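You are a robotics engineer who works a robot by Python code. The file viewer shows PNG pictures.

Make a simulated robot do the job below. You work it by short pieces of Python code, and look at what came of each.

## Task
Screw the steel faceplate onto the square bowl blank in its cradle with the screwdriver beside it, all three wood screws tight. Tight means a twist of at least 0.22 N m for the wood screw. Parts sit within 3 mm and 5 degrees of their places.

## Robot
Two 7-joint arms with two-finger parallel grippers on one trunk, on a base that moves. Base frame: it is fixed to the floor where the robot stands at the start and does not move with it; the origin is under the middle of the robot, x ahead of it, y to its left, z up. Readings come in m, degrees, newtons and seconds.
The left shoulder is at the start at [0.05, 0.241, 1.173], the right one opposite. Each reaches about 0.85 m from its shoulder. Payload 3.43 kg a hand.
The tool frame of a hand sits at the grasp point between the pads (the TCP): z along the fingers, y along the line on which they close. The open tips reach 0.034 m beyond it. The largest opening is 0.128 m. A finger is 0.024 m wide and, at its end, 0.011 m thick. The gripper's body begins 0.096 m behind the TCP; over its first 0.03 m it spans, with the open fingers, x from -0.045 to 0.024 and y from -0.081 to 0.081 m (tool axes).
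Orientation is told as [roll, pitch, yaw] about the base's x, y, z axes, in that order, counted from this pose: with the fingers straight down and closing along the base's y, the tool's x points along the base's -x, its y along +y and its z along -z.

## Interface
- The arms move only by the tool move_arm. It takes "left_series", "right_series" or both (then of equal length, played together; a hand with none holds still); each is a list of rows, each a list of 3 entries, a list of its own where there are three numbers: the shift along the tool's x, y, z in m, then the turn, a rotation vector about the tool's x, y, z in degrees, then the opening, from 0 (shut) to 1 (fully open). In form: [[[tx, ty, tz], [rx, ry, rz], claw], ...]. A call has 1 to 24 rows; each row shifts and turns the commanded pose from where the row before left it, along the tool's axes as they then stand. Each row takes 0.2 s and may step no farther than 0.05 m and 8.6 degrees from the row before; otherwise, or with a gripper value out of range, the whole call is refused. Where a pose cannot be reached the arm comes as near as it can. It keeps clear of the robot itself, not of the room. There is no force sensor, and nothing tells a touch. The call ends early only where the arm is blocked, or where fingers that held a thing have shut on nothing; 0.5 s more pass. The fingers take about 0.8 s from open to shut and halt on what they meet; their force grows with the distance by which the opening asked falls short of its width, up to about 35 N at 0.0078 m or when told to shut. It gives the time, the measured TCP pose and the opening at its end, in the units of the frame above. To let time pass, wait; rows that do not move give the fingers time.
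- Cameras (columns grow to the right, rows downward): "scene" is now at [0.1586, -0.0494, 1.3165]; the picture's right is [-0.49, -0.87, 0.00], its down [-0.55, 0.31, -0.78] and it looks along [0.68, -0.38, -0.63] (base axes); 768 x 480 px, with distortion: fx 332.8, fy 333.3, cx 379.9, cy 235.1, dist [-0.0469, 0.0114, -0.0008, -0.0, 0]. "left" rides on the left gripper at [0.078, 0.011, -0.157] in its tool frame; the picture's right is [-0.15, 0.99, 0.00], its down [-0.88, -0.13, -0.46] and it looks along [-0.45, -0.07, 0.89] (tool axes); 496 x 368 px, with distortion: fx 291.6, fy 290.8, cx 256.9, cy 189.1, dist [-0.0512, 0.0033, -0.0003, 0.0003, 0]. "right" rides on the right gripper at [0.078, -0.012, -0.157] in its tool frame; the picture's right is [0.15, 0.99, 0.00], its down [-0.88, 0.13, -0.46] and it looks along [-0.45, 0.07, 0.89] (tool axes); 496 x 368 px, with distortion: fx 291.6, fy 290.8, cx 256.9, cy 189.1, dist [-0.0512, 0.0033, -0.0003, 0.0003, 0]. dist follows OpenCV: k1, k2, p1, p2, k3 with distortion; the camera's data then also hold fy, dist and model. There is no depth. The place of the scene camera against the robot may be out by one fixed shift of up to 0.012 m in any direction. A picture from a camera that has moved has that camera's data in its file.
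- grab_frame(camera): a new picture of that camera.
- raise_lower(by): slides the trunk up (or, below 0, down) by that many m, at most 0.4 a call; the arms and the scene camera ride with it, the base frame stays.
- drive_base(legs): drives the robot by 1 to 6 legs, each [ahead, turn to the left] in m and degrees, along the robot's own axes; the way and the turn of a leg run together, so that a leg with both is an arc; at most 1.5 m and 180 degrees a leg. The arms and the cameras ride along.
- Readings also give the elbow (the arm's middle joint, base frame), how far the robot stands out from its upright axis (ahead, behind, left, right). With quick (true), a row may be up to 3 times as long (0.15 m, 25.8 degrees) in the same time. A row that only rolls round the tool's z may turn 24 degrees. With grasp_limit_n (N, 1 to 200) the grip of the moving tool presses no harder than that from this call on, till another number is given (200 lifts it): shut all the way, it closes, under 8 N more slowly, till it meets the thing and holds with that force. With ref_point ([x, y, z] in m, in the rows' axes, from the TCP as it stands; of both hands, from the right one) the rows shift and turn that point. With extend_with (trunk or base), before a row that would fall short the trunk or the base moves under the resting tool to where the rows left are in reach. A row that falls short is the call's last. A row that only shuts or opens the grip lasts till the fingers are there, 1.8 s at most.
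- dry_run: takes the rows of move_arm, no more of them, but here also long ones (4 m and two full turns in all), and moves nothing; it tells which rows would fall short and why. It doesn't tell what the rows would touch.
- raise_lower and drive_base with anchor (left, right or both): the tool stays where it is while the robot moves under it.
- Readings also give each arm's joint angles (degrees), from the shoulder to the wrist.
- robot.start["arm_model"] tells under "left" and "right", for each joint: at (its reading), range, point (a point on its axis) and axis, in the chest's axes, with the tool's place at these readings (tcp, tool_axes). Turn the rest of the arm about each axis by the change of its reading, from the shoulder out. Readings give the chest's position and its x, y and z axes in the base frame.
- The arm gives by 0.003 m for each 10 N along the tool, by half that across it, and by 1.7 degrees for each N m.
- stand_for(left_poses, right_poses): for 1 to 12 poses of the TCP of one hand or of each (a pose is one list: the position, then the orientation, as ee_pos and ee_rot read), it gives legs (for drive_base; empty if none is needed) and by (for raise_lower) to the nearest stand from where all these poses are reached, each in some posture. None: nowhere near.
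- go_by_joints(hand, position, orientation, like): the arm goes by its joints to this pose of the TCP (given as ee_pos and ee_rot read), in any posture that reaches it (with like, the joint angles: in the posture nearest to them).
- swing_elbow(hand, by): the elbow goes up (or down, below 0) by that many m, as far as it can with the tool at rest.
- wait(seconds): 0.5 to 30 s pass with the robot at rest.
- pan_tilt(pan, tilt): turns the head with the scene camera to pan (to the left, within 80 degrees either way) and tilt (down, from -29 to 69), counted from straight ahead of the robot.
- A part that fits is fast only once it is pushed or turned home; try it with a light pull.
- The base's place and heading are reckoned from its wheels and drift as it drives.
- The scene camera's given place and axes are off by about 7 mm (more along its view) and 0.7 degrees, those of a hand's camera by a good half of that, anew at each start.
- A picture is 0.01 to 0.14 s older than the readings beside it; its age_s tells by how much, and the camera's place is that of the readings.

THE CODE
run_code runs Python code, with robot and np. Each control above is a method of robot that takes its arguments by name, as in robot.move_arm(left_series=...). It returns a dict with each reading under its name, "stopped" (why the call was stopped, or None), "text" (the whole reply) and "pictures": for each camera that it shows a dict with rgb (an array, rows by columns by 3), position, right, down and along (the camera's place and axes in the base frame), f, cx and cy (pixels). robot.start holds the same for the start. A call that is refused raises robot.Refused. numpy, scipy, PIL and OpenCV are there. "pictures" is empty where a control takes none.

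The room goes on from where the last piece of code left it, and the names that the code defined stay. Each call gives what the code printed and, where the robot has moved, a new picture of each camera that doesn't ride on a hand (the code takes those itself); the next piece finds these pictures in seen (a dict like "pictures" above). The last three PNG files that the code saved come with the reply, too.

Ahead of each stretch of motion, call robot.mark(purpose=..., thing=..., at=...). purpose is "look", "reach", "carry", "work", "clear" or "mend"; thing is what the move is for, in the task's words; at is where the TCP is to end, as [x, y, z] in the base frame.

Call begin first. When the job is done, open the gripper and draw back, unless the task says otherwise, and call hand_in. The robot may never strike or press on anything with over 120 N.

Request:
begin()

```text
The code runs in /workdir/runs/start0.
clock: 0.0
left_ee_pos: [0.4412, -0.0064, 1.097]
left_ee_rot: [0.0, -0.1, -0.1]
left_opening: 0.1279
left_joint angles: [113.3, 9.6, -91.4, 81.4, 112.4, -95.9, 72.7]
left_elbow: [0.3334, 0.2706, 1.2929]
right_ee_pos: [0.3716, -0.3463, 1.1136]
right_ee_rot: [0.0, 0.0, 0.1]
right_opening: 0.1278
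right_joint angles: [-13.1, 124.5, 27.5, 110.2, -54.7, 88.2, -148.0]
right_elbow: [0.1102, -0.4897, 1.3472]
trunk travel left (down, up): [-0.344, 0.057]
robot x, y, heading: [0.0027, 0.0003, 0.0]
stands out: [0.485, 0.28, 0.33, 0.566]
chest position: [0.0003, 0.0006, 1.1732]
chest axes: [[1.0, 0.0, 0.0], [0.0, 1.0, 0.0], [0.0, 0.0, 1.0]]
head pan, tilt: [-29.1, 38.9]
at 0 s; pictures: scene
```

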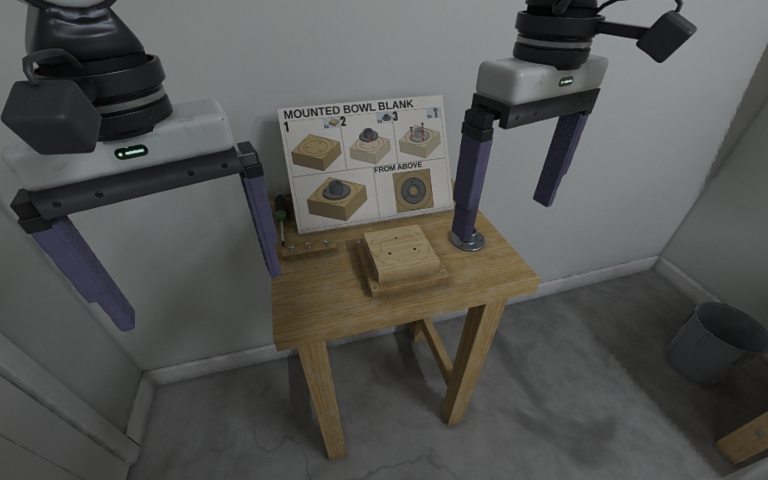

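```python
from PIL import Image
import cv2, json
print({k:(v if k not in('pictures','text') else None) for k,v in robot.start.items()})
def save(p,name,crop=None,s=1):
    im=Image.fromarray(np.asarray(p['rgb']).astype(np.uint8))
    if crop: im=im.crop(crop)
    if s!=1: im=im.resize((int(im.width*s),int(im.height*s)),Image.BICUBIC)
    im.save(name)
def grab(c):
    r=robot.grab_frame(camera=c); return r['pictures'][c]
S0=grab('scene');L0=grab('left');R0=grab('right')
for p in (S0,L0,R0): print({k:v for k,v in p.items() if k!='rgb'})
save(S0,'s.png',(250,80,550,360),4);save(L0,'l.png',s=2);save(R0,'r.png',s=2)
```

```text
{'stopped': None, 'text': None, 'clock': 0.0, 'left_ee_pos': [0.4412, -0.0064, 1.097], 'left_ee_rot': [0.0, -0.1, -0.1], 'left_opening': 0.1279, 'left_joint angles': [113.3, 9.6, -91.4, 81.4, 112.4, -95.9, 72.7], 'left_elbow': [0.3334, 0.2706, 1.2929], 'right_ee_pos': [0.3716, -0.3463, 1.1136], 'right_ee_rot': [0.0, 0.0, 0.1], 'right_opening': 0.1278, 'right_joint angles': [-13.1, 124.5, 27.5, 110.2, -54.7, 88.2, -148.0], 'right_elbow': [0.1102, -0.4897, 1.3472], 'trunk travel left (down, up)': [-0.344, 0.057], 'robot x, y, heading': [0.0027, 0.0003, 0.0], 'stands out': [0.485, 0.28, 0.33, 0.566], 'chest position': [0.0003, 0.0006, 1.1732], 'chest axes': [[1.0, 0.0, 0.0], [0.0, 1.0, 0.0], [0.0, 0.0, 1.0]], 'head pan, tilt': [-29.1, 38.9], 'pictures': None, 'arm_model': {'left': {'at': [113.33, 9.59, -91.35, 81.4, 112.4, -95.88, 72.69], 'range': [[-66.0, 170.0], [-23.0, 147.0], [-147.0, 147.0], [2.0, 144.0], [-164.0, 164.0], [-115.0, 115.0], [-172.0, 172.0]], 'point': [[0.05, 0.1767, 0.0], [0.05, 0.2411, 0.0], [0.1342, 0.2566, 0.0363], [0.3339, 0.2731, 0.1219], [0.3798, 0.1882, 0.1393], [0.4401, -0.0056, 0.1602], [0.4401, -0.0056, 0.1052]], 'axis': [[0.0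, -1.0, 0.0], [-0.396, 0.0, 0.9183], [-0.9054, -0.1667, -0.3905], [0.3923, 0.0233, -0.9196], [-0.296, 0.9497, -0.1022], [-0.9547, -0.2975, -0.0003], [-0.0003, -0.0003, 1.0]], 'slides': [False, False, False, False, False, False, False], 'tcp': [0.4402, -0.0055, -0.0758], 'tool_axes': [[-1.0, 0.0, -0.0003], [0.0, 1.0, 0.0003], [0.0003, 0.0003, -1.0]]}, 'right': {'at': [-13.1, 124.52, 27.53, 110.16, -54.74, 88.24, -148.0], 'range': [[-66.0, 170.0], [-23.0, 147.0], [-147.0, 147.0], [2.0, 144.0], [-164.0, 164.0], [-115.0, 115.0], [-172.0, 172.0]], 'point': [[0.05, -0.1768, 0.0], [0.05, -0.2412, 0.0], [0.0619, -0.3178, 0.0513], [0.1088, -0.4913, 0.1745], [0.1991, -0.4541, 0.1831], [0.372, -0.346, 0.1768], [0.372, -0.346, 0.1218]], 'axis': [[0.0, -1.0, 0.0], [-0.974, 0.0, 0.2267], [0.1285, -0.8239, 0.552], [-0.2846, 0.5025, 0.8164], [0.8475, 0.5299, -0.0308], [-0.5301, 0.8479, 0.0004], [-0.0002, 0.0003, -1.0]], 'slides': [False, False, False, False, False, False, False], 'tcp': [0.372, -0.3459, -0.0592], 'tool_axes': [[-1.0, -0.0003, 0.0002], [-0.0003, 1.0, 0.0003], [-0.0002, 0.0003, -1.0]]}}}
{'position': array([ 0.1586, -0.0494,  1.3165]), 'right': array([-0.4871, -0.8734,  0.    ]), 'down': array([-0.5484,  0.3058, -0.7783]), 'along': array([ 0.6797, -0.3791, -0.6279]), 'f': 332.8, 'cx': 379.9, 'cy': 235.1, 'fy': 333.3, 'dist': array([-0.0469,  0.0114, -0.0008, -0.    ,  0.    ]), 'model': 'radial', 'age_s': 0.045}
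{'position': array([0.3628, 0.006 , 1.2533]), 'right': array([1.486e-01, 9.889e-01, 5.000e-04]), 'down': array([ 0.8802, -0.1324,  0.4557]), 'along': array([ 0.4507, -0.0672, -0.8901]), 'f': 291.6, 'cx': 256.9, 'cy': 189.1, 'fy': 290.8, 'dist': array([-0.0512,  0.0033, -0.0003,  0.0003,  0.    ]), 'model': 'radial', 'age_s': 0.047}
{'position': array([ 0.2947, -0.358 ,  1.2691]), 'right': array([-1.463e-01,  9.893e-01, -3.000e-04]), 'down': array([0.8807, 0.1305, 0.4554]), 'along': array([ 0.4505,  0.0664, -0.8903]), 'f': 291.6, 'cx': 256.9, 'cy': 189.1, 'fy': 290.8, 'dist': array([-0.0512,  0.0033, -0.0003,  0.0003,  0.    ]), 'model': 'radial', 'age_s': 0.051}
at 0 s; pictures: s.png, l.png, r.png
```

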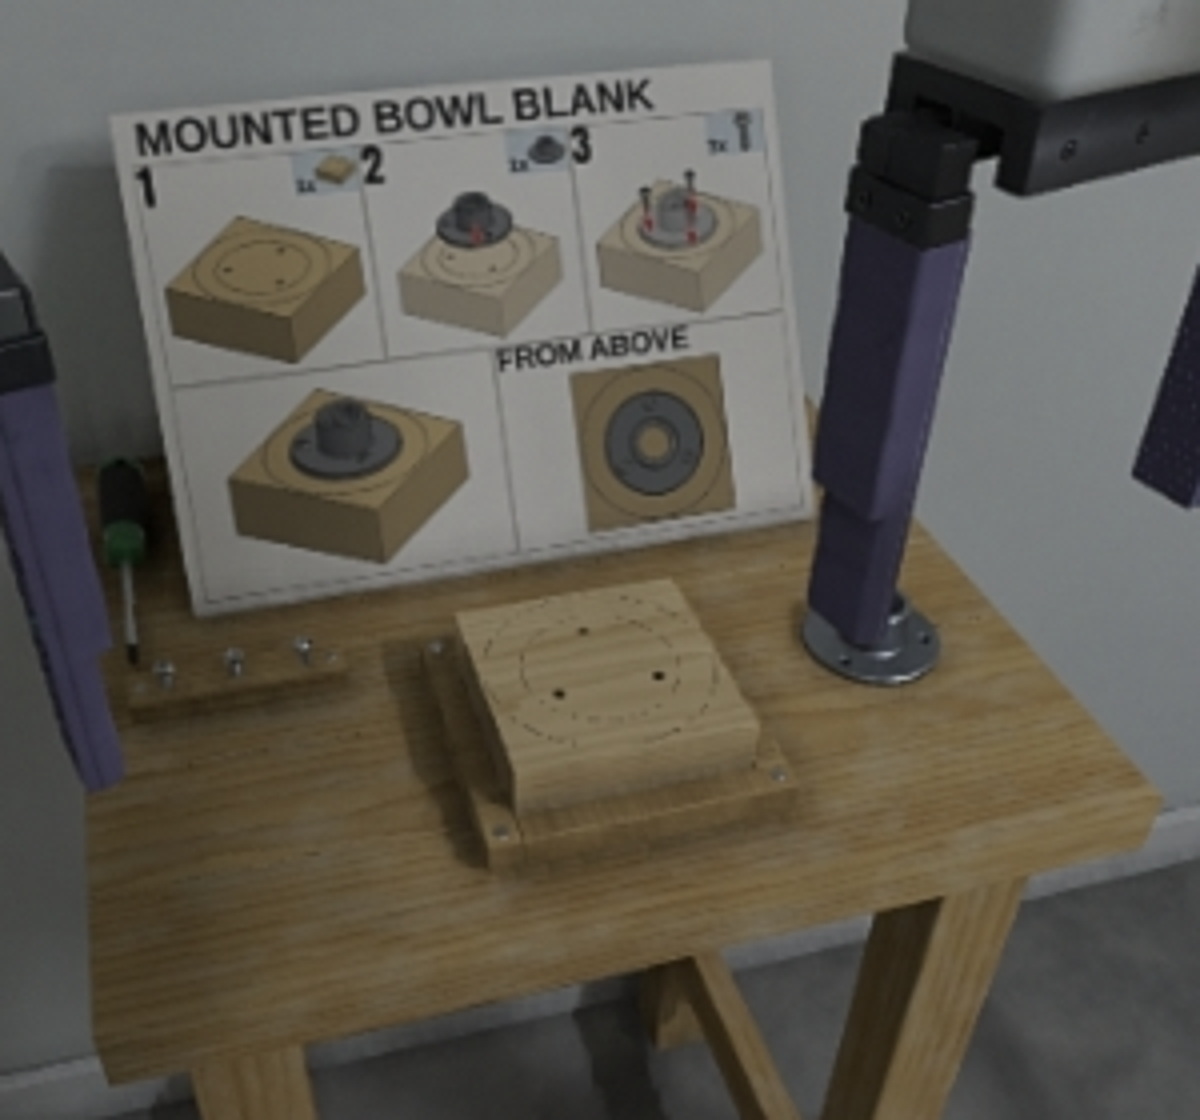

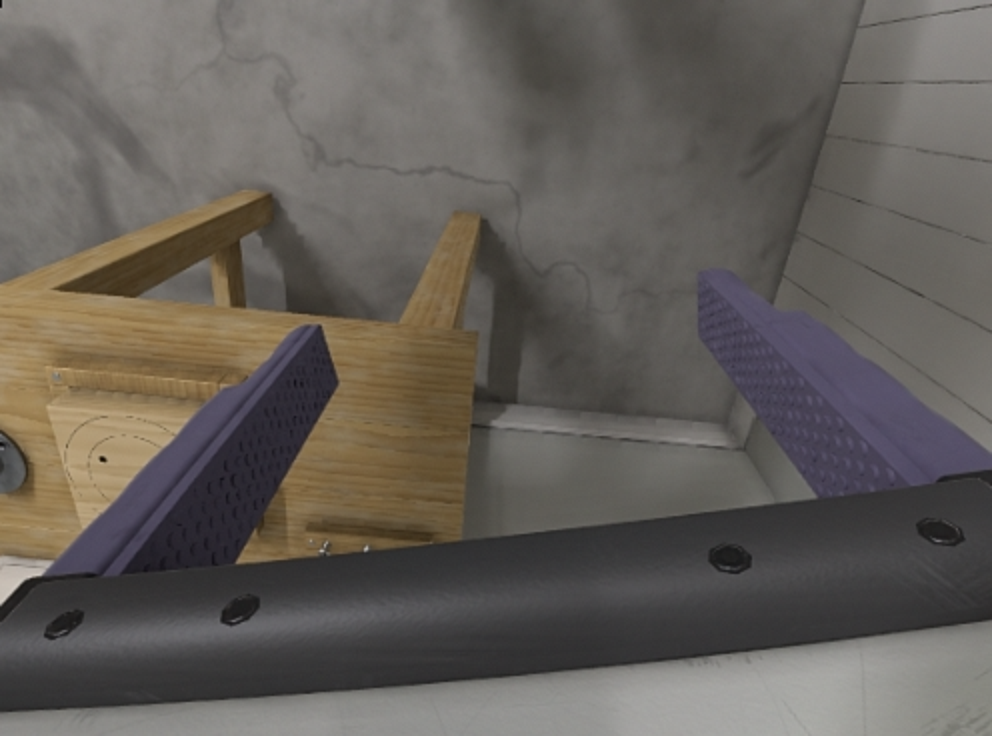

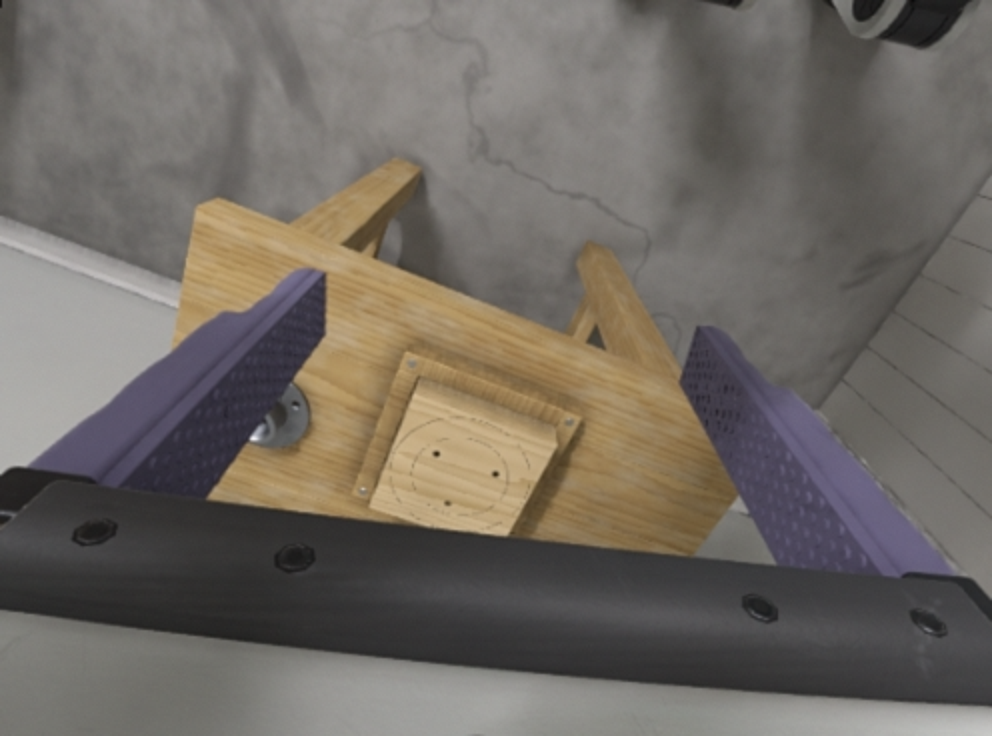

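```python
def Kof(p): return np.array([[p['f'],0,p['cx']],[0,p['fy'],p['cy']],[0,0,1.]])
def Rof(p): return np.stack([p['right'],p['down'],p['along']],1)
def ray(p,uv):
    n=cv2.undistortPoints(np.array([[uv]],float),Kof(p),np.array(p['dist'],float))[0,0]
    d=Rof(p)@np.array([n[0],n[1],1.]); return np.array(p['position'],float),d/np.linalg.norm(d)
def proj(p,X):
    X=np.atleast_2d(np.array(X,float)); c=(X-np.array(p['position']))@Rof(p)
    return cv2.projectPoints(c,np.zeros(3),np.zeros(3),Kof(p),np.array(p['dist'],float))[0][:,0,:]
def onz(p,uv,z):
    o,d=ray(p,uv); return o+d*(z-o[2])/d[2]
def tri(obs):
    A=np.zeros((3,3));b=np.zeros(3)
    for p,uv in obs:
        o,d=ray(p,uv);M=np.eye(3)-np.outer(d,d);A+=M;b+=M@o
    X=np.linalg.solve(A,b)
    return X,[np.round(proj(p,X)[0]-uv,1).tolist() for p,uv in obs]
from PIL import ImageDraw
def zoom(p,name,box,s,step=10,pts=None,gain=1.):
    a=np.clip(np.asarray(p['rgb']).astype(float)*gain,0,255).astype(np.uint8)
    im=Image.fromarray(a).crop(box); im=im.resize((im.width*s,im.height*s),Image.BICUBIC)
    d=ImageDraw.Draw(im)
    for u in range((box[0]//step+1)*step,box[2],step):
        x=(u-box[0]+.5)*s; d.line([(x,0),(x,8)],fill=(255,255,0)); d.text((x+2,8),str(u),fill=(255,255,0))
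    for v in range((box[1]//step+1)*step,box[3],step):
        y=(v-box[1]+.5)*s; d.line([(0,y),(8,y)],fill=(255,255,0)); d.text((10,y-5),str(v),fill=(255,255,0))
    if pts is not None:
        for u,v in pts:
            x=(u-box[0]+.5)*s;y=(v-box[1]+.5)*s; d.ellipse([x-1.5,y-1.5,x+1.5,y+1.5],fill=(255,0,0))
    im.save(name)
np.set_printoptions(precision=4,suppress=True)
zoom(S0,'a.png',(260,180,360,280),10,gain=1.5)
zoom(S0,'b.png',(345,205,495,305),8,gain=1.5)
zoom(R0,'c.png',(110,160,310,280),6,gain=1.1)
```

```text
at 0 s; pictures: a.png, b.png, c.png
```

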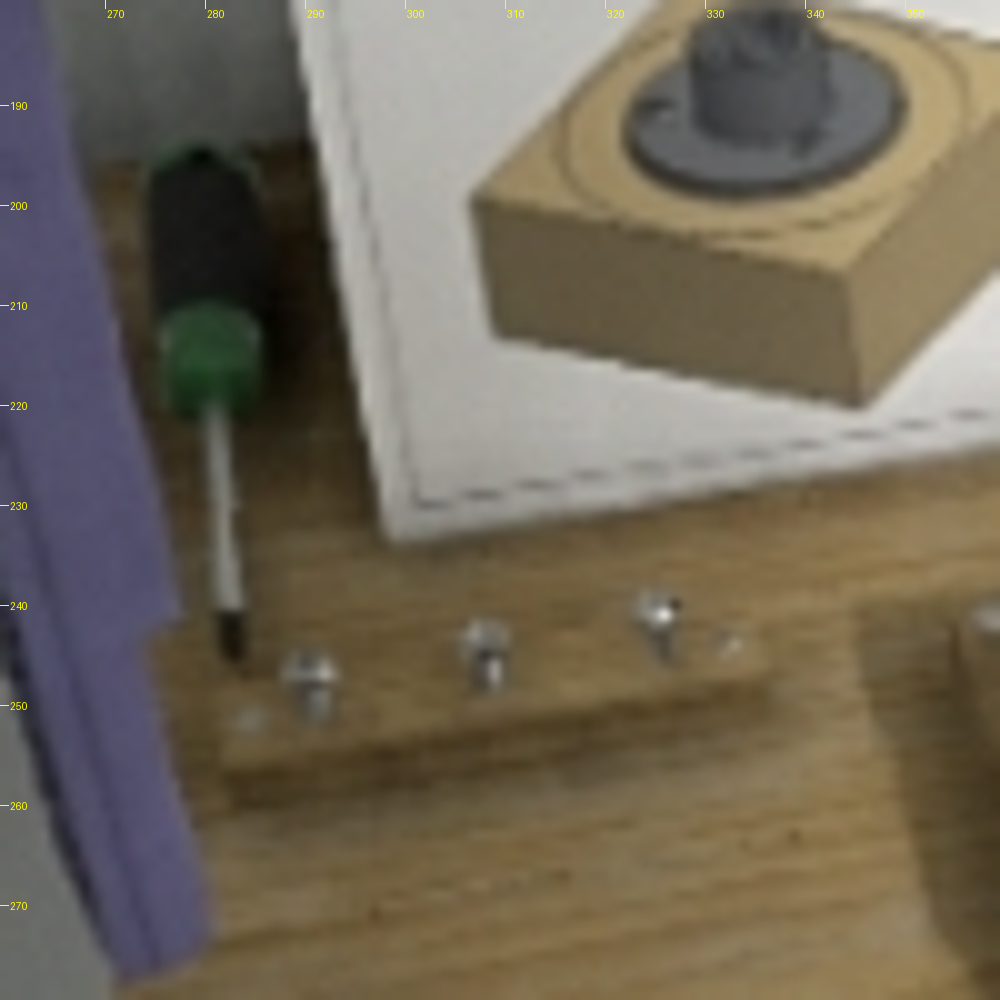

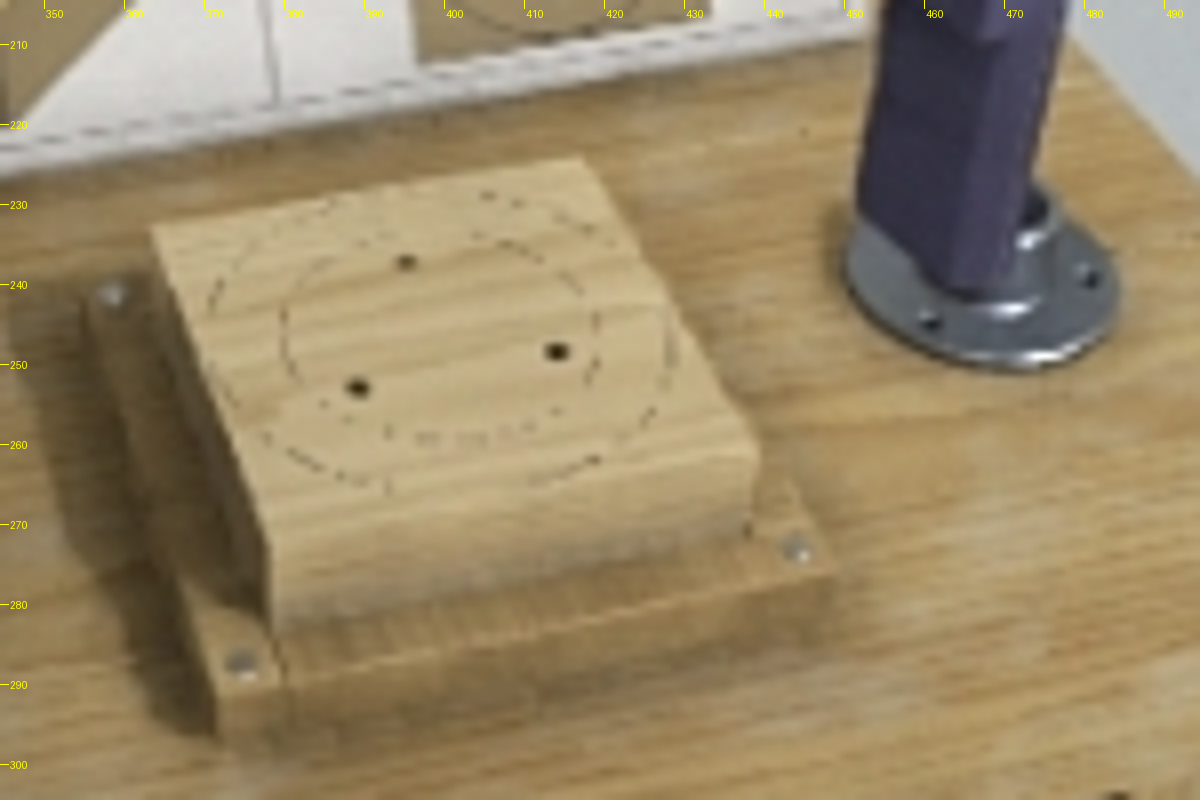

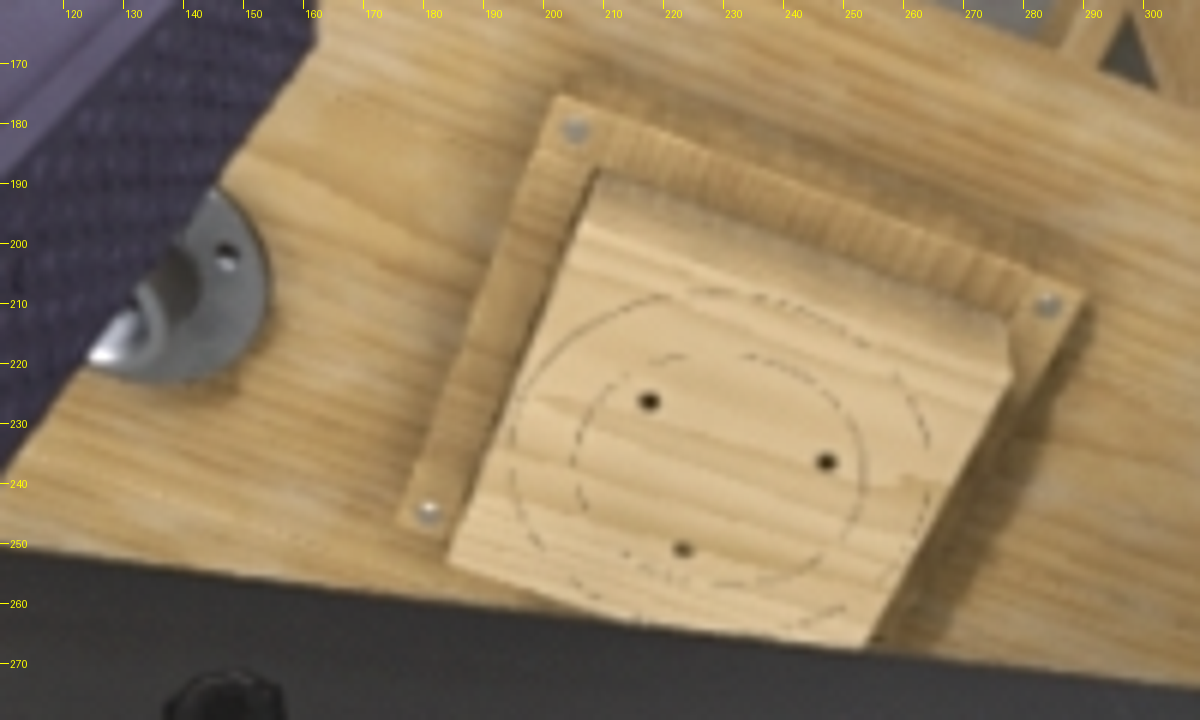

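```python
def blob(p,uv,r=4):
    g=np.asarray(p['rgb']).astype(float).mean(2);u,v=int(round(uv[0])),int(round(uv[1]))
    w=g[v-r:v+r+1,u-r:u+r+1]; bg=np.median(w); m=np.clip(bg-w-0.25*(bg-w.min()),0,None)
    yy,xx=np.mgrid[v-r:v+r+1,u-r:u+r+1]; return np.array([(xx*m).sum()/m.sum(),(yy*m).sum()/m.sum()])
hs=[blob(S0,x) for x in[(389.3,253),(414,248.4),(395.3,237.3)]]
hr=[blob(R0,x) for x in[(247.2,236.5),(217.7,226.4),(223.3,251.2)]]
hl=blob(L0,(51,229.5))
for a,b in zip(hs,hr): print(tri([(S0,a),(R0,b)]))
print(tri([(S0,hs[1]),(R0,hr[1]),(L0,hl)]), tri([(R0,hr[1]),(L0,hl)]))
print('nails',tri([(S0,(374.8,287.5)),(R0,(284,210.5))]),tri([(S0,(444,273)),(R0,(205.3,181.3))]),tri([(L0,(28,187.5)),(R0,(205.3,181.3))]))
print('corner',tri([(S0,(539.5,278.5)),(R0,(98.5,103))]))
print('corner',tri([(S0,(273.5,342.5)),(L0,(238,168))]))
print('plate hole',tri([(S0,(460.8,244.6)),(R0,(147.2,202))]))
zoom(L0,'a.png',(0,130,260,300),5)
zoom(S0,'b.png',(270,85,460,240),6,gain=1.4)
```

```text
(array([ 0.6157, -0.3283,  0.834 ]), [[0.3, 0.4], [0.1, 0.5]])
(array([ 0.6017, -0.3836,  0.8339]), [[0.4, 0.5], [0.1, 0.7]])
(array([ 0.6574, -0.3687,  0.8319]), [[0.2, 0.3], [0.1, 0.4]])
(array([ 0.5904, -0.3809,  0.8493]), [[2.7, -1.5], [1.2, 0.6], [3.2, -1.1]]) (array([ 0.5881, -0.383 ,  0.8532]), [[-0.2, 0.7], [0.1, -0.7]])
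nails (array([ 0.5681, -0.2664,  0.8037]), [[0.3, 0.3], [0.1, 0.4]]) (array([ 0.5294, -0.4152,  0.8055]), [[0.7, 0.6], [0.2, 1.1]]) (array([ 0.5196, -0.4138,  0.8218]), [[-0.0, -0.3], [-0.1, 0.2]])
corner (array([ 0.4217, -0.5987,  0.7916]), [[1.8, 0.8], [1.1, 2.3]])
corner (array([ 0.5468, -0.0508,  0.7993]), [[1.3, -1.4], [1.6, -1.1]])
plate hole (array([ 0.6012, -0.5261,  0.785 ]), [[0.8, 0.8], [0.3, 1.3]])
at 0 s; pictures: a.png, b.png
```

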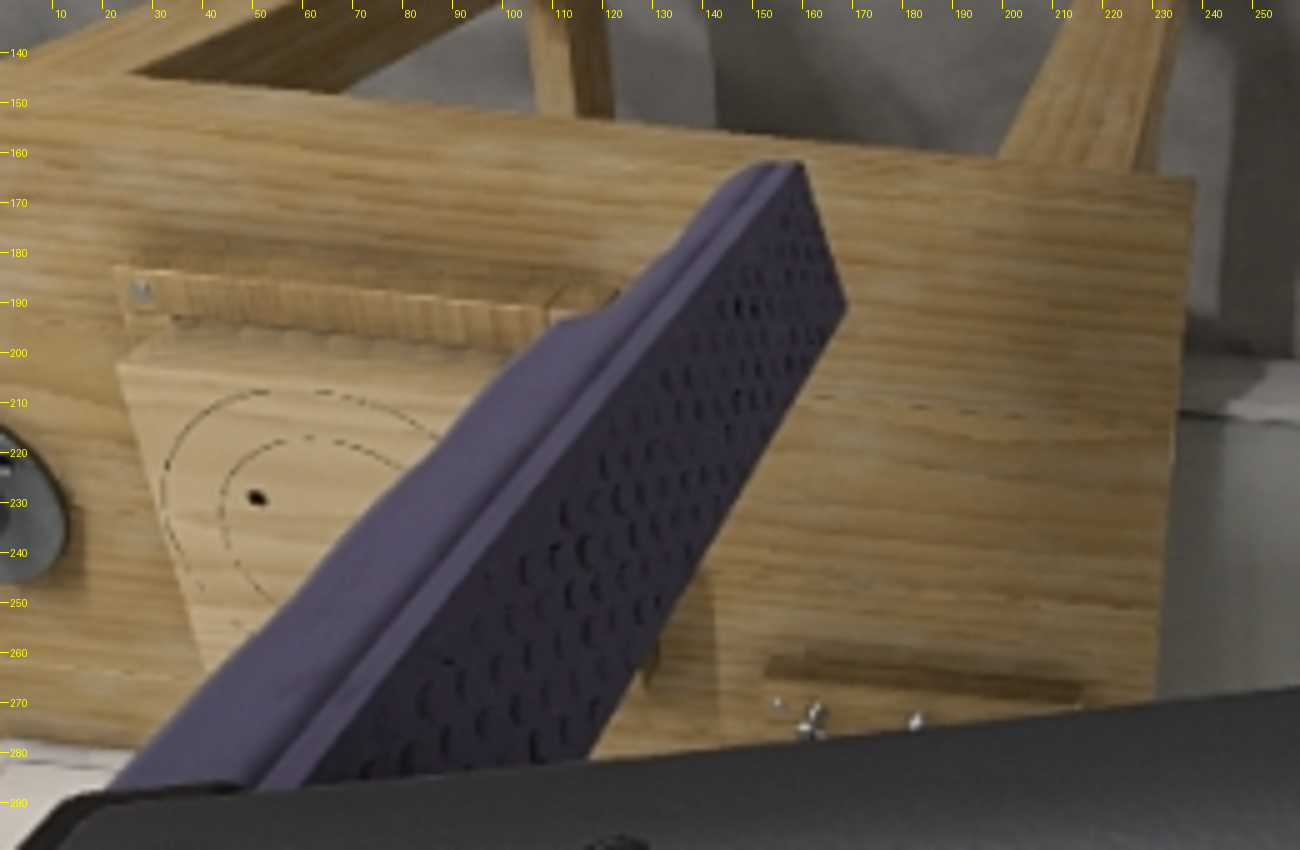

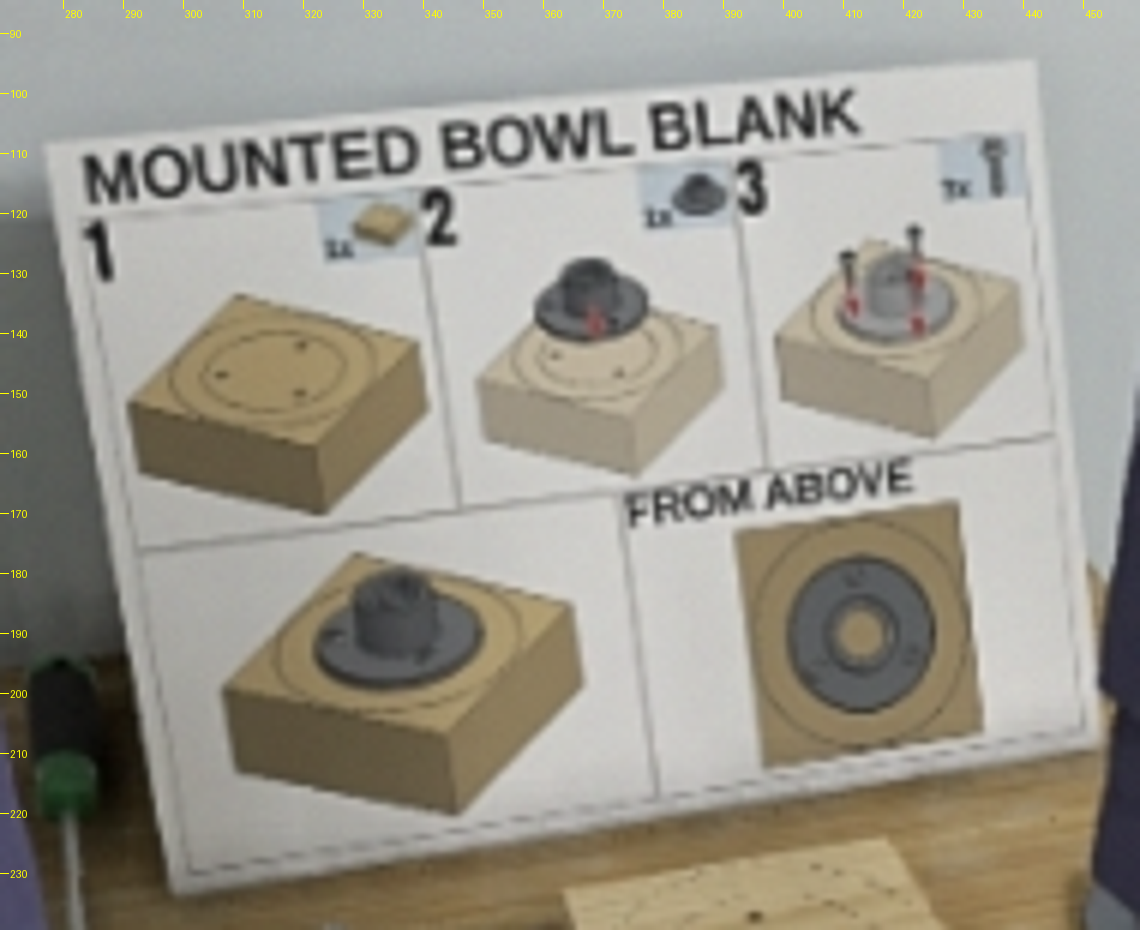

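```python
zt=0.782
P={'fl':(273.5,342.5),'fr':(539.5,278.5),'bl':(268,195.5),'brd_l':(298,233.5),'brd_r':(452.5,208.7),'plate':(467,240)}
W={k:onz(S0,v,zt) for k,v in P.items()}
for k,v,z in[('tip',(283,245),zt+.012),('ferr',(281,219.5),zt+.014),('hend',(279.5,198),zt+.014),('s1',(290.6,246.5),zt+.035),('s2',(308,243.5),zt+.035),('s3',(325.3,240.5),zt+.035),('blank',(399.5,246),zt+.05)]: W[k]=onz(S0,v,z)
e=W['fl']-W['fr'];e/=np.linalg.norm(e);f=np.array([e[1],-e[0],0]);print(np.degrees(np.arctan2(f[1],f[0])))
for k,v in W.items(): print(k,v,'f,l',round(v@f,3),round(v@e,3))
# board top: same l as bottom corners
for uv,k in[((277.3,108.3),'brd_l'),((442,94.5),'brd_r')]:
    o,d=ray(S0,uv);t=((W[k]-o)@e)/(d@e);X=o+t*d;print(k,'top',X,X@f)
for uv in[(450,20),(420,5),(485,5),(362,3)]:
    print([onz(R0,uv,z) for z in(0.0,0.2,0.5)])
print(tri([(S0,(325.3,240.5)),(L0,(161.5,276))]))
print(tri([(S0,(332.5,243.7)),(L0,(155,270.3))]))
zoom(R0,'a.png',(320,0,496,60),6,gain=1.5)
```

```text
-12.872244810264421
fl [ 0.5579 -0.0479  0.782 ] f,l 0.555 0.078
fr [ 0.4301 -0.6072  0.782 ] f,l 0.555 -0.496
bl [ 1.0677 -0.1696  0.782 ] f,l 1.079 0.073
brd_l [ 0.8458 -0.1907  0.782 ] f,l 0.867 0.003
brd_r [ 0.7408 -0.6105  0.782 ] f,l 0.858 -0.43
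plate [ 0.6131 -0.5542  0.782 ] f,l 0.721 -0.404
tip [ 0.8051 -0.1414  0.794 ] f,l 0.816 0.042
ferr [ 0.9074 -0.1663  0.796 ] f,l 0.922 0.04
hend [ 1.0136 -0.1924  0.796 ] f,l 1.031 0.038
s1 [ 0.7629 -0.1512  0.817 ] f,l 0.777 0.023
s2 [ 0.7535 -0.19    0.817 ] f,l 0.777 -0.017
s3 [ 0.7441 -0.2293  0.817 ] f,l 0.776 -0.058
blank [ 0.628  -0.3613  0.832 ] f,l 0.693 -0.212
brd_l top [ 1.365  -0.3093  0.9357] 1.3995902477920223
brd_r top [ 0.8821 -0.6428  1.0551] 1.0031258200939006
[array([0.0949, 0.3706, 0.    ]), array([0.1264, 0.2558, 0.2   ]), array([0.1736, 0.0835, 0.5   ])]
[array([0.0675, 0.2339, 0.    ]), array([0.1033, 0.1406, 0.2   ]), array([0.157 , 0.0007, 0.5   ])]
[array([0.0201, 0.4873, 0.    ]), array([0.0634, 0.3541, 0.2   ]), array([0.1283, 0.1543, 0.5   ])]
[array([0.0994, 0.0121, 0.    ]), array([ 0.1302, -0.0462,  0.2   ]), array([ 0.1764, -0.1337,  0.5   ])]
(array([ 0.7191, -0.2241,  0.8446]), [[0.8, -2.5], [1.9, -2.8]])
(array([ 0.7122, -0.2377,  0.8348]), [[0.8, -2.5], [1.9, -2.7]])
at 0 s; pictures: a.png
```

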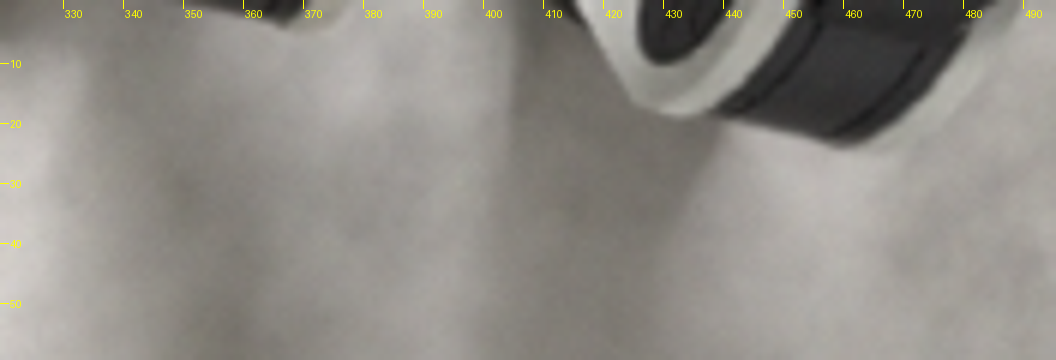

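```python
from scipy.spatial.transform import Rotation as Ro
from scipy.optimize import least_squares
R00=np.diag([-1.,1,-1])
def Rrpy(r): return Ro.from_euler('xyz',r,degrees=True).as_matrix()@R00
def rpy(R): return Ro.from_matrix(R@R00.T).as_euler('xyz',degrees=True)
def Rz(a): return Ro.from_euler('z',a,degrees=True).as_matrix()
AM=robot.start['arm_model']
def fk(h,q):
    m=AM[h];R=np.eye(3);t=np.zeros(3);pts=[]
    for i in range(7):
        a=np.array(m['axis'][i]);a/=np.linalg.norm(a);p=np.array(m['point'][i]);pts.append(R@p+t)
        r=Ro.from_rotvec(a*np.radians(q[i]-m['at'][i])).as_matrix()
        t=R@(p-r@p)+t;R=R@r
    return R@np.array(m['tcp'])+t,R@np.array(m['tool_axes']).T,pts
for h in AM:
    pt=np.array(AM[h]['point']);print(np.linalg.norm(pt[3]-pt[1]),np.linalg.norm(pt[5]-pt[3]))
    q=list(AM[h]['at']);q[3]=2;pp=fk(h,q)[2];print('max',np.linalg.norm(pp[5]-pp[1]))
def ik(h,pos,R,base,q0=None,w=1e-4):
    Rb=Rz(base[2]);p=Rb.T@(np.array(pos)-np.array([base[0],base[1],base[3]]));Rl=Rb.T@R
    rg=np.array(AM[h]['range']);q0=np.clip(np.array(AM[h]['at'] if q0 is None else q0,float),rg[:,0]+.1,rg[:,1]-.1)
    def res(q):
        a,b,_=fk(h,q);return np.r_[(a-p)*5,Ro.from_matrix(b@Rl.T).as_rotvec(),w*(q-q0)]
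    s=least_squares(res,q0,bounds=(rg[:,0],rg[:,1]));return np.round(s.x),round(float(np.linalg.norm(s.fun[:6])),3)
def T(fv,lv,z): return fv*f+lv*e+np.array([0,0,z])
for bf,bl,hd in[(0.26,-0.12,-20),(0.28,-0.10,-30),(0.3,-0.13,-13)]:
    b=T(bf,bl,0);base=[b[0],b[1],hd,1.173];print(base)
    print(' plate',ik('right',T(.70,-.39,.85),Rrpy([0,0,-13]),base))
    print(' blank',ik('right',T(.675,-.205,.9),Rrpy([0,0,-13]),base))
    print(' drive',ik('right',T(.71,-.205,1.04),Rrpy([0,0,-13]),base))
    print(' screw',ik('left',T(.755,-.05,.86),Rrpy([0,0,-13]),base))
    print(' hole',ik('left',T(.71,-.23,.9),Rrpy([0,0,-13]),base))
    print(' sd',ik('left',T(.88,.04,.84),Rrpy([0,-35,-13]),base))
```

```text
0.3106168379209343 0.30069755569342427
max 0.6106107589889922
0.31057639961851574 0.30065199151178096
max 0.6105242538785529
[np.float64(0.22673265130681175), np.float64(-0.17490656028686774), -20, 1.173]
 plate (array([ -66.,  147.,   40.,  100.,  -73.,   51., -135.]), 0.036)
 blank (array([ -66.,  147.,   58.,  117.,  -80.,   51., -111.]), 0.369)
 drive (array([ -66.,  147.,   79.,  106.,  -71.,   73., -117.]), 0.316)
 screw (array([  93.,   29., -108.,   92.,   92.,  -74.,   69.]), 0.0)
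 hole (array([  95.,    0., -104.,   76.,   99.,  -78.,   81.]), 0.0)
 sd (array([  87.,   42., -111.,   97.,   46.,  -56.,   82.]), 0.0)
[np.float64(0.25068559376826627), np.float64(-0.15986473368773924), -30, 1.173]
 plate (array([ -66.,  147.,   44.,  103.,  -76.,   47., -139.]), 0.208)
 blank (array([ -66.,  147.,   59.,  120.,  -82.,   47., -117.]), 0.515)
 drive (array([ -66.,  147.,   79.,  110.,  -72.,   66., -122.]), 0.469)
 screw (array([  94.,   42., -109.,  106.,   88.,  -73.,   80.]), 0.0)
 hole (array([  96.,   11., -105.,   88.,   97.,  -77.,   92.]), 0.0)
 sd (array([  86.,   57., -112.,  111.,   40.,  -62.,   91.]), 0.0)
[np.float64(0.2634996414018133), np.float64(-0.19356636841433944), -13, 1.173]
 plate (array([ -57.,  140.,   29.,  115.,  -79.,   46., -123.]), 0.0)
 blank (array([-66., 147.,  58., 122., -82.,  56., -99.]), 0.196)
 drive (array([ -66.,  147.,   81.,  109.,  -70.,   82., -106.]), 0.122)
 screw (array([  93.,   23., -107.,   95.,   91.,  -73.,   71.]), 0.0)
 hole (array([  96.,   -6., -103.,   79.,   98.,  -77.,   83.]), 0.0)
 sd (array([  86.,   37., -111.,  100.,   45.,  -58.,   83.]), 0.0)
at 0 s; pictures: none, as the robot has not moved
```

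```python
def show(r):
    print({k:v for k,v in r.items() if k not in('pictures','text','chest axes','arm_model','stands out')})
robot.mark(purpose='reach',thing='steel faceplate',at=[0.512,-0.637,1.114])
r=robot.drive_base(legs=[[0,-43.5],[0.313,0],[0,30.5]]);show(r)
r=robot.pan_tilt(pan=0,tilt=52);show(r);ST=r
S1=grab('scene');L1=grab('left');R1=grab('right')
save(L1,'l.png',s=2);save(R1,'r.png',s=2)
```

```text
{'stopped': None, 'clock': 5.7, 'left_ee_pos': [0.6577, -0.3287, 1.0965], 'left_ee_rot': [0.0, 0.1, -13.1], 'left_opening': 0.1279, 'left_joint angles': [113.2, 9.6, -91.3, 81.4, 112.3, -95.9, 72.7], 'left_elbow': [0.621, -0.0332, 1.2939], 'right_ee_pos': [0.5141, -0.6439, 1.114], 'right_ee_rot': [0.1, 0.0, -13.2], 'right_opening': 0.1278, 'right_joint angles': [-13.0, 124.5, 27.5, 110.3, -54.7, 88.3, -147.9], 'right_elbow': [0.226, -0.727, 1.3451], 'trunk travel left (down, up)': [-0.344, 0.057], 'robot x, y, heading': [0.2302, -0.2219, -13.1], 'chest position': [0.2311, -0.2224, 1.1719], 'head pan, tilt': [-29.1, 38.9]}
{'stopped': None, 'clock': 7.0, 'left_ee_pos': [0.658, -0.3282, 1.0965], 'left_ee_rot': [0.0, 0.1, -13.0], 'left_opening': 0.1279, 'left_joint angles': [113.2, 9.5, -91.3, 81.4, 112.3, -95.9, 72.7], 'left_elbow': [0.618, -0.0302, 1.2941], 'right_ee_pos': [0.5152, -0.6435, 1.1127], 'right_ee_rot': [0.1, 0.0, -13.1], 'right_opening': 0.1278, 'right_joint angles': [-13.0, 124.5, 27.5, 110.2, -54.7, 88.3, -147.9], 'right_elbow': [0.226, -0.727, 1.3451], 'trunk travel left (down, up)': [-0.344, 0.057], 'robot x, y, heading': [0.2303, -0.2218, -13.0], 'chest position': [0.2314, -0.2221, 1.1719], 'head pan, tilt': [0.1, 51.9]}
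at 7 s; pictures: scene, l.png, r.png
```

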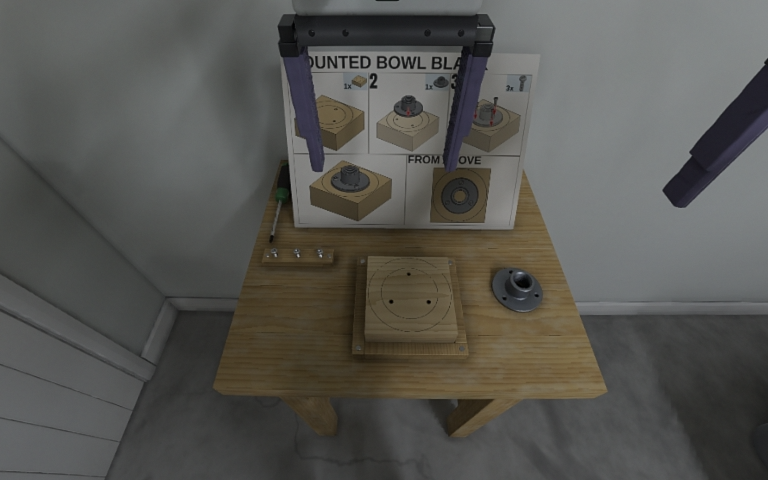

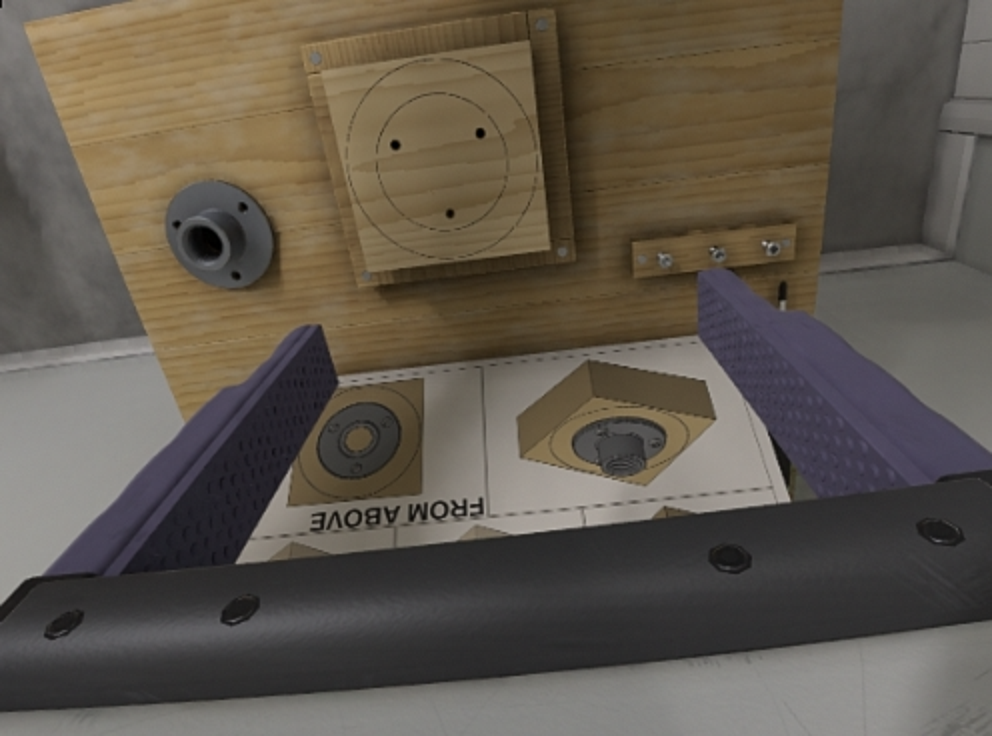

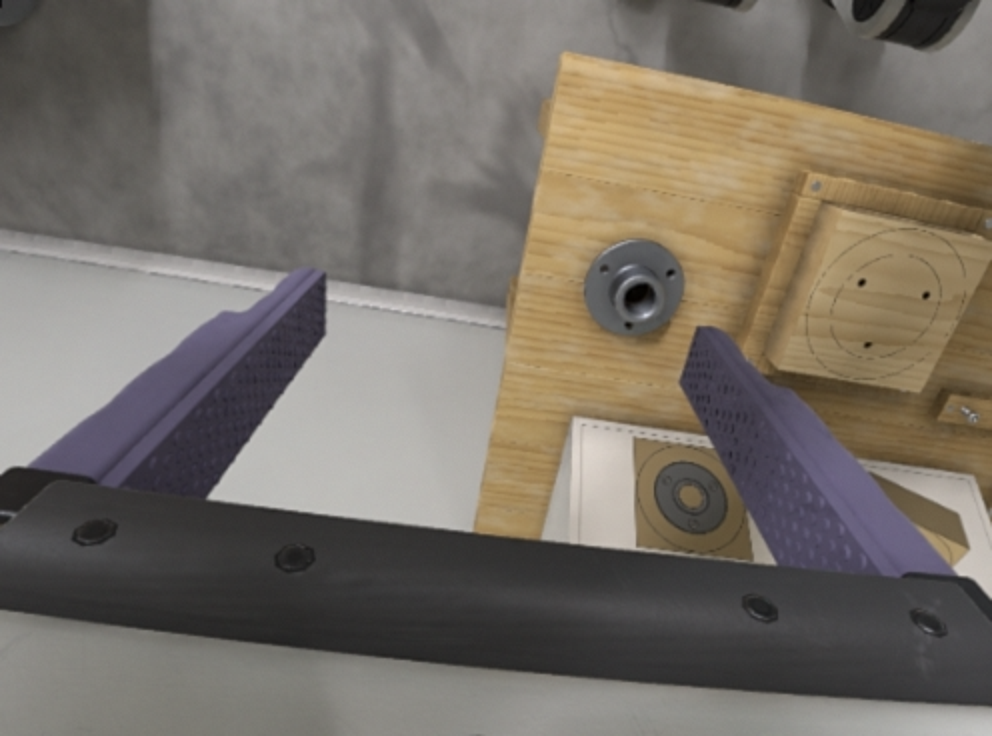

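```python
zoom(L1,'a.png',(70,0,300,200),6,gain=1.3)
zoom(R1,'b.png',(280,75,496,225),6,gain=1.1)
zoom(S1,'c.png',(240,150,560,370),5,step=20,gain=1.6)
```

```text
at 7 s; pictures: a.png, b.png, c.png
```

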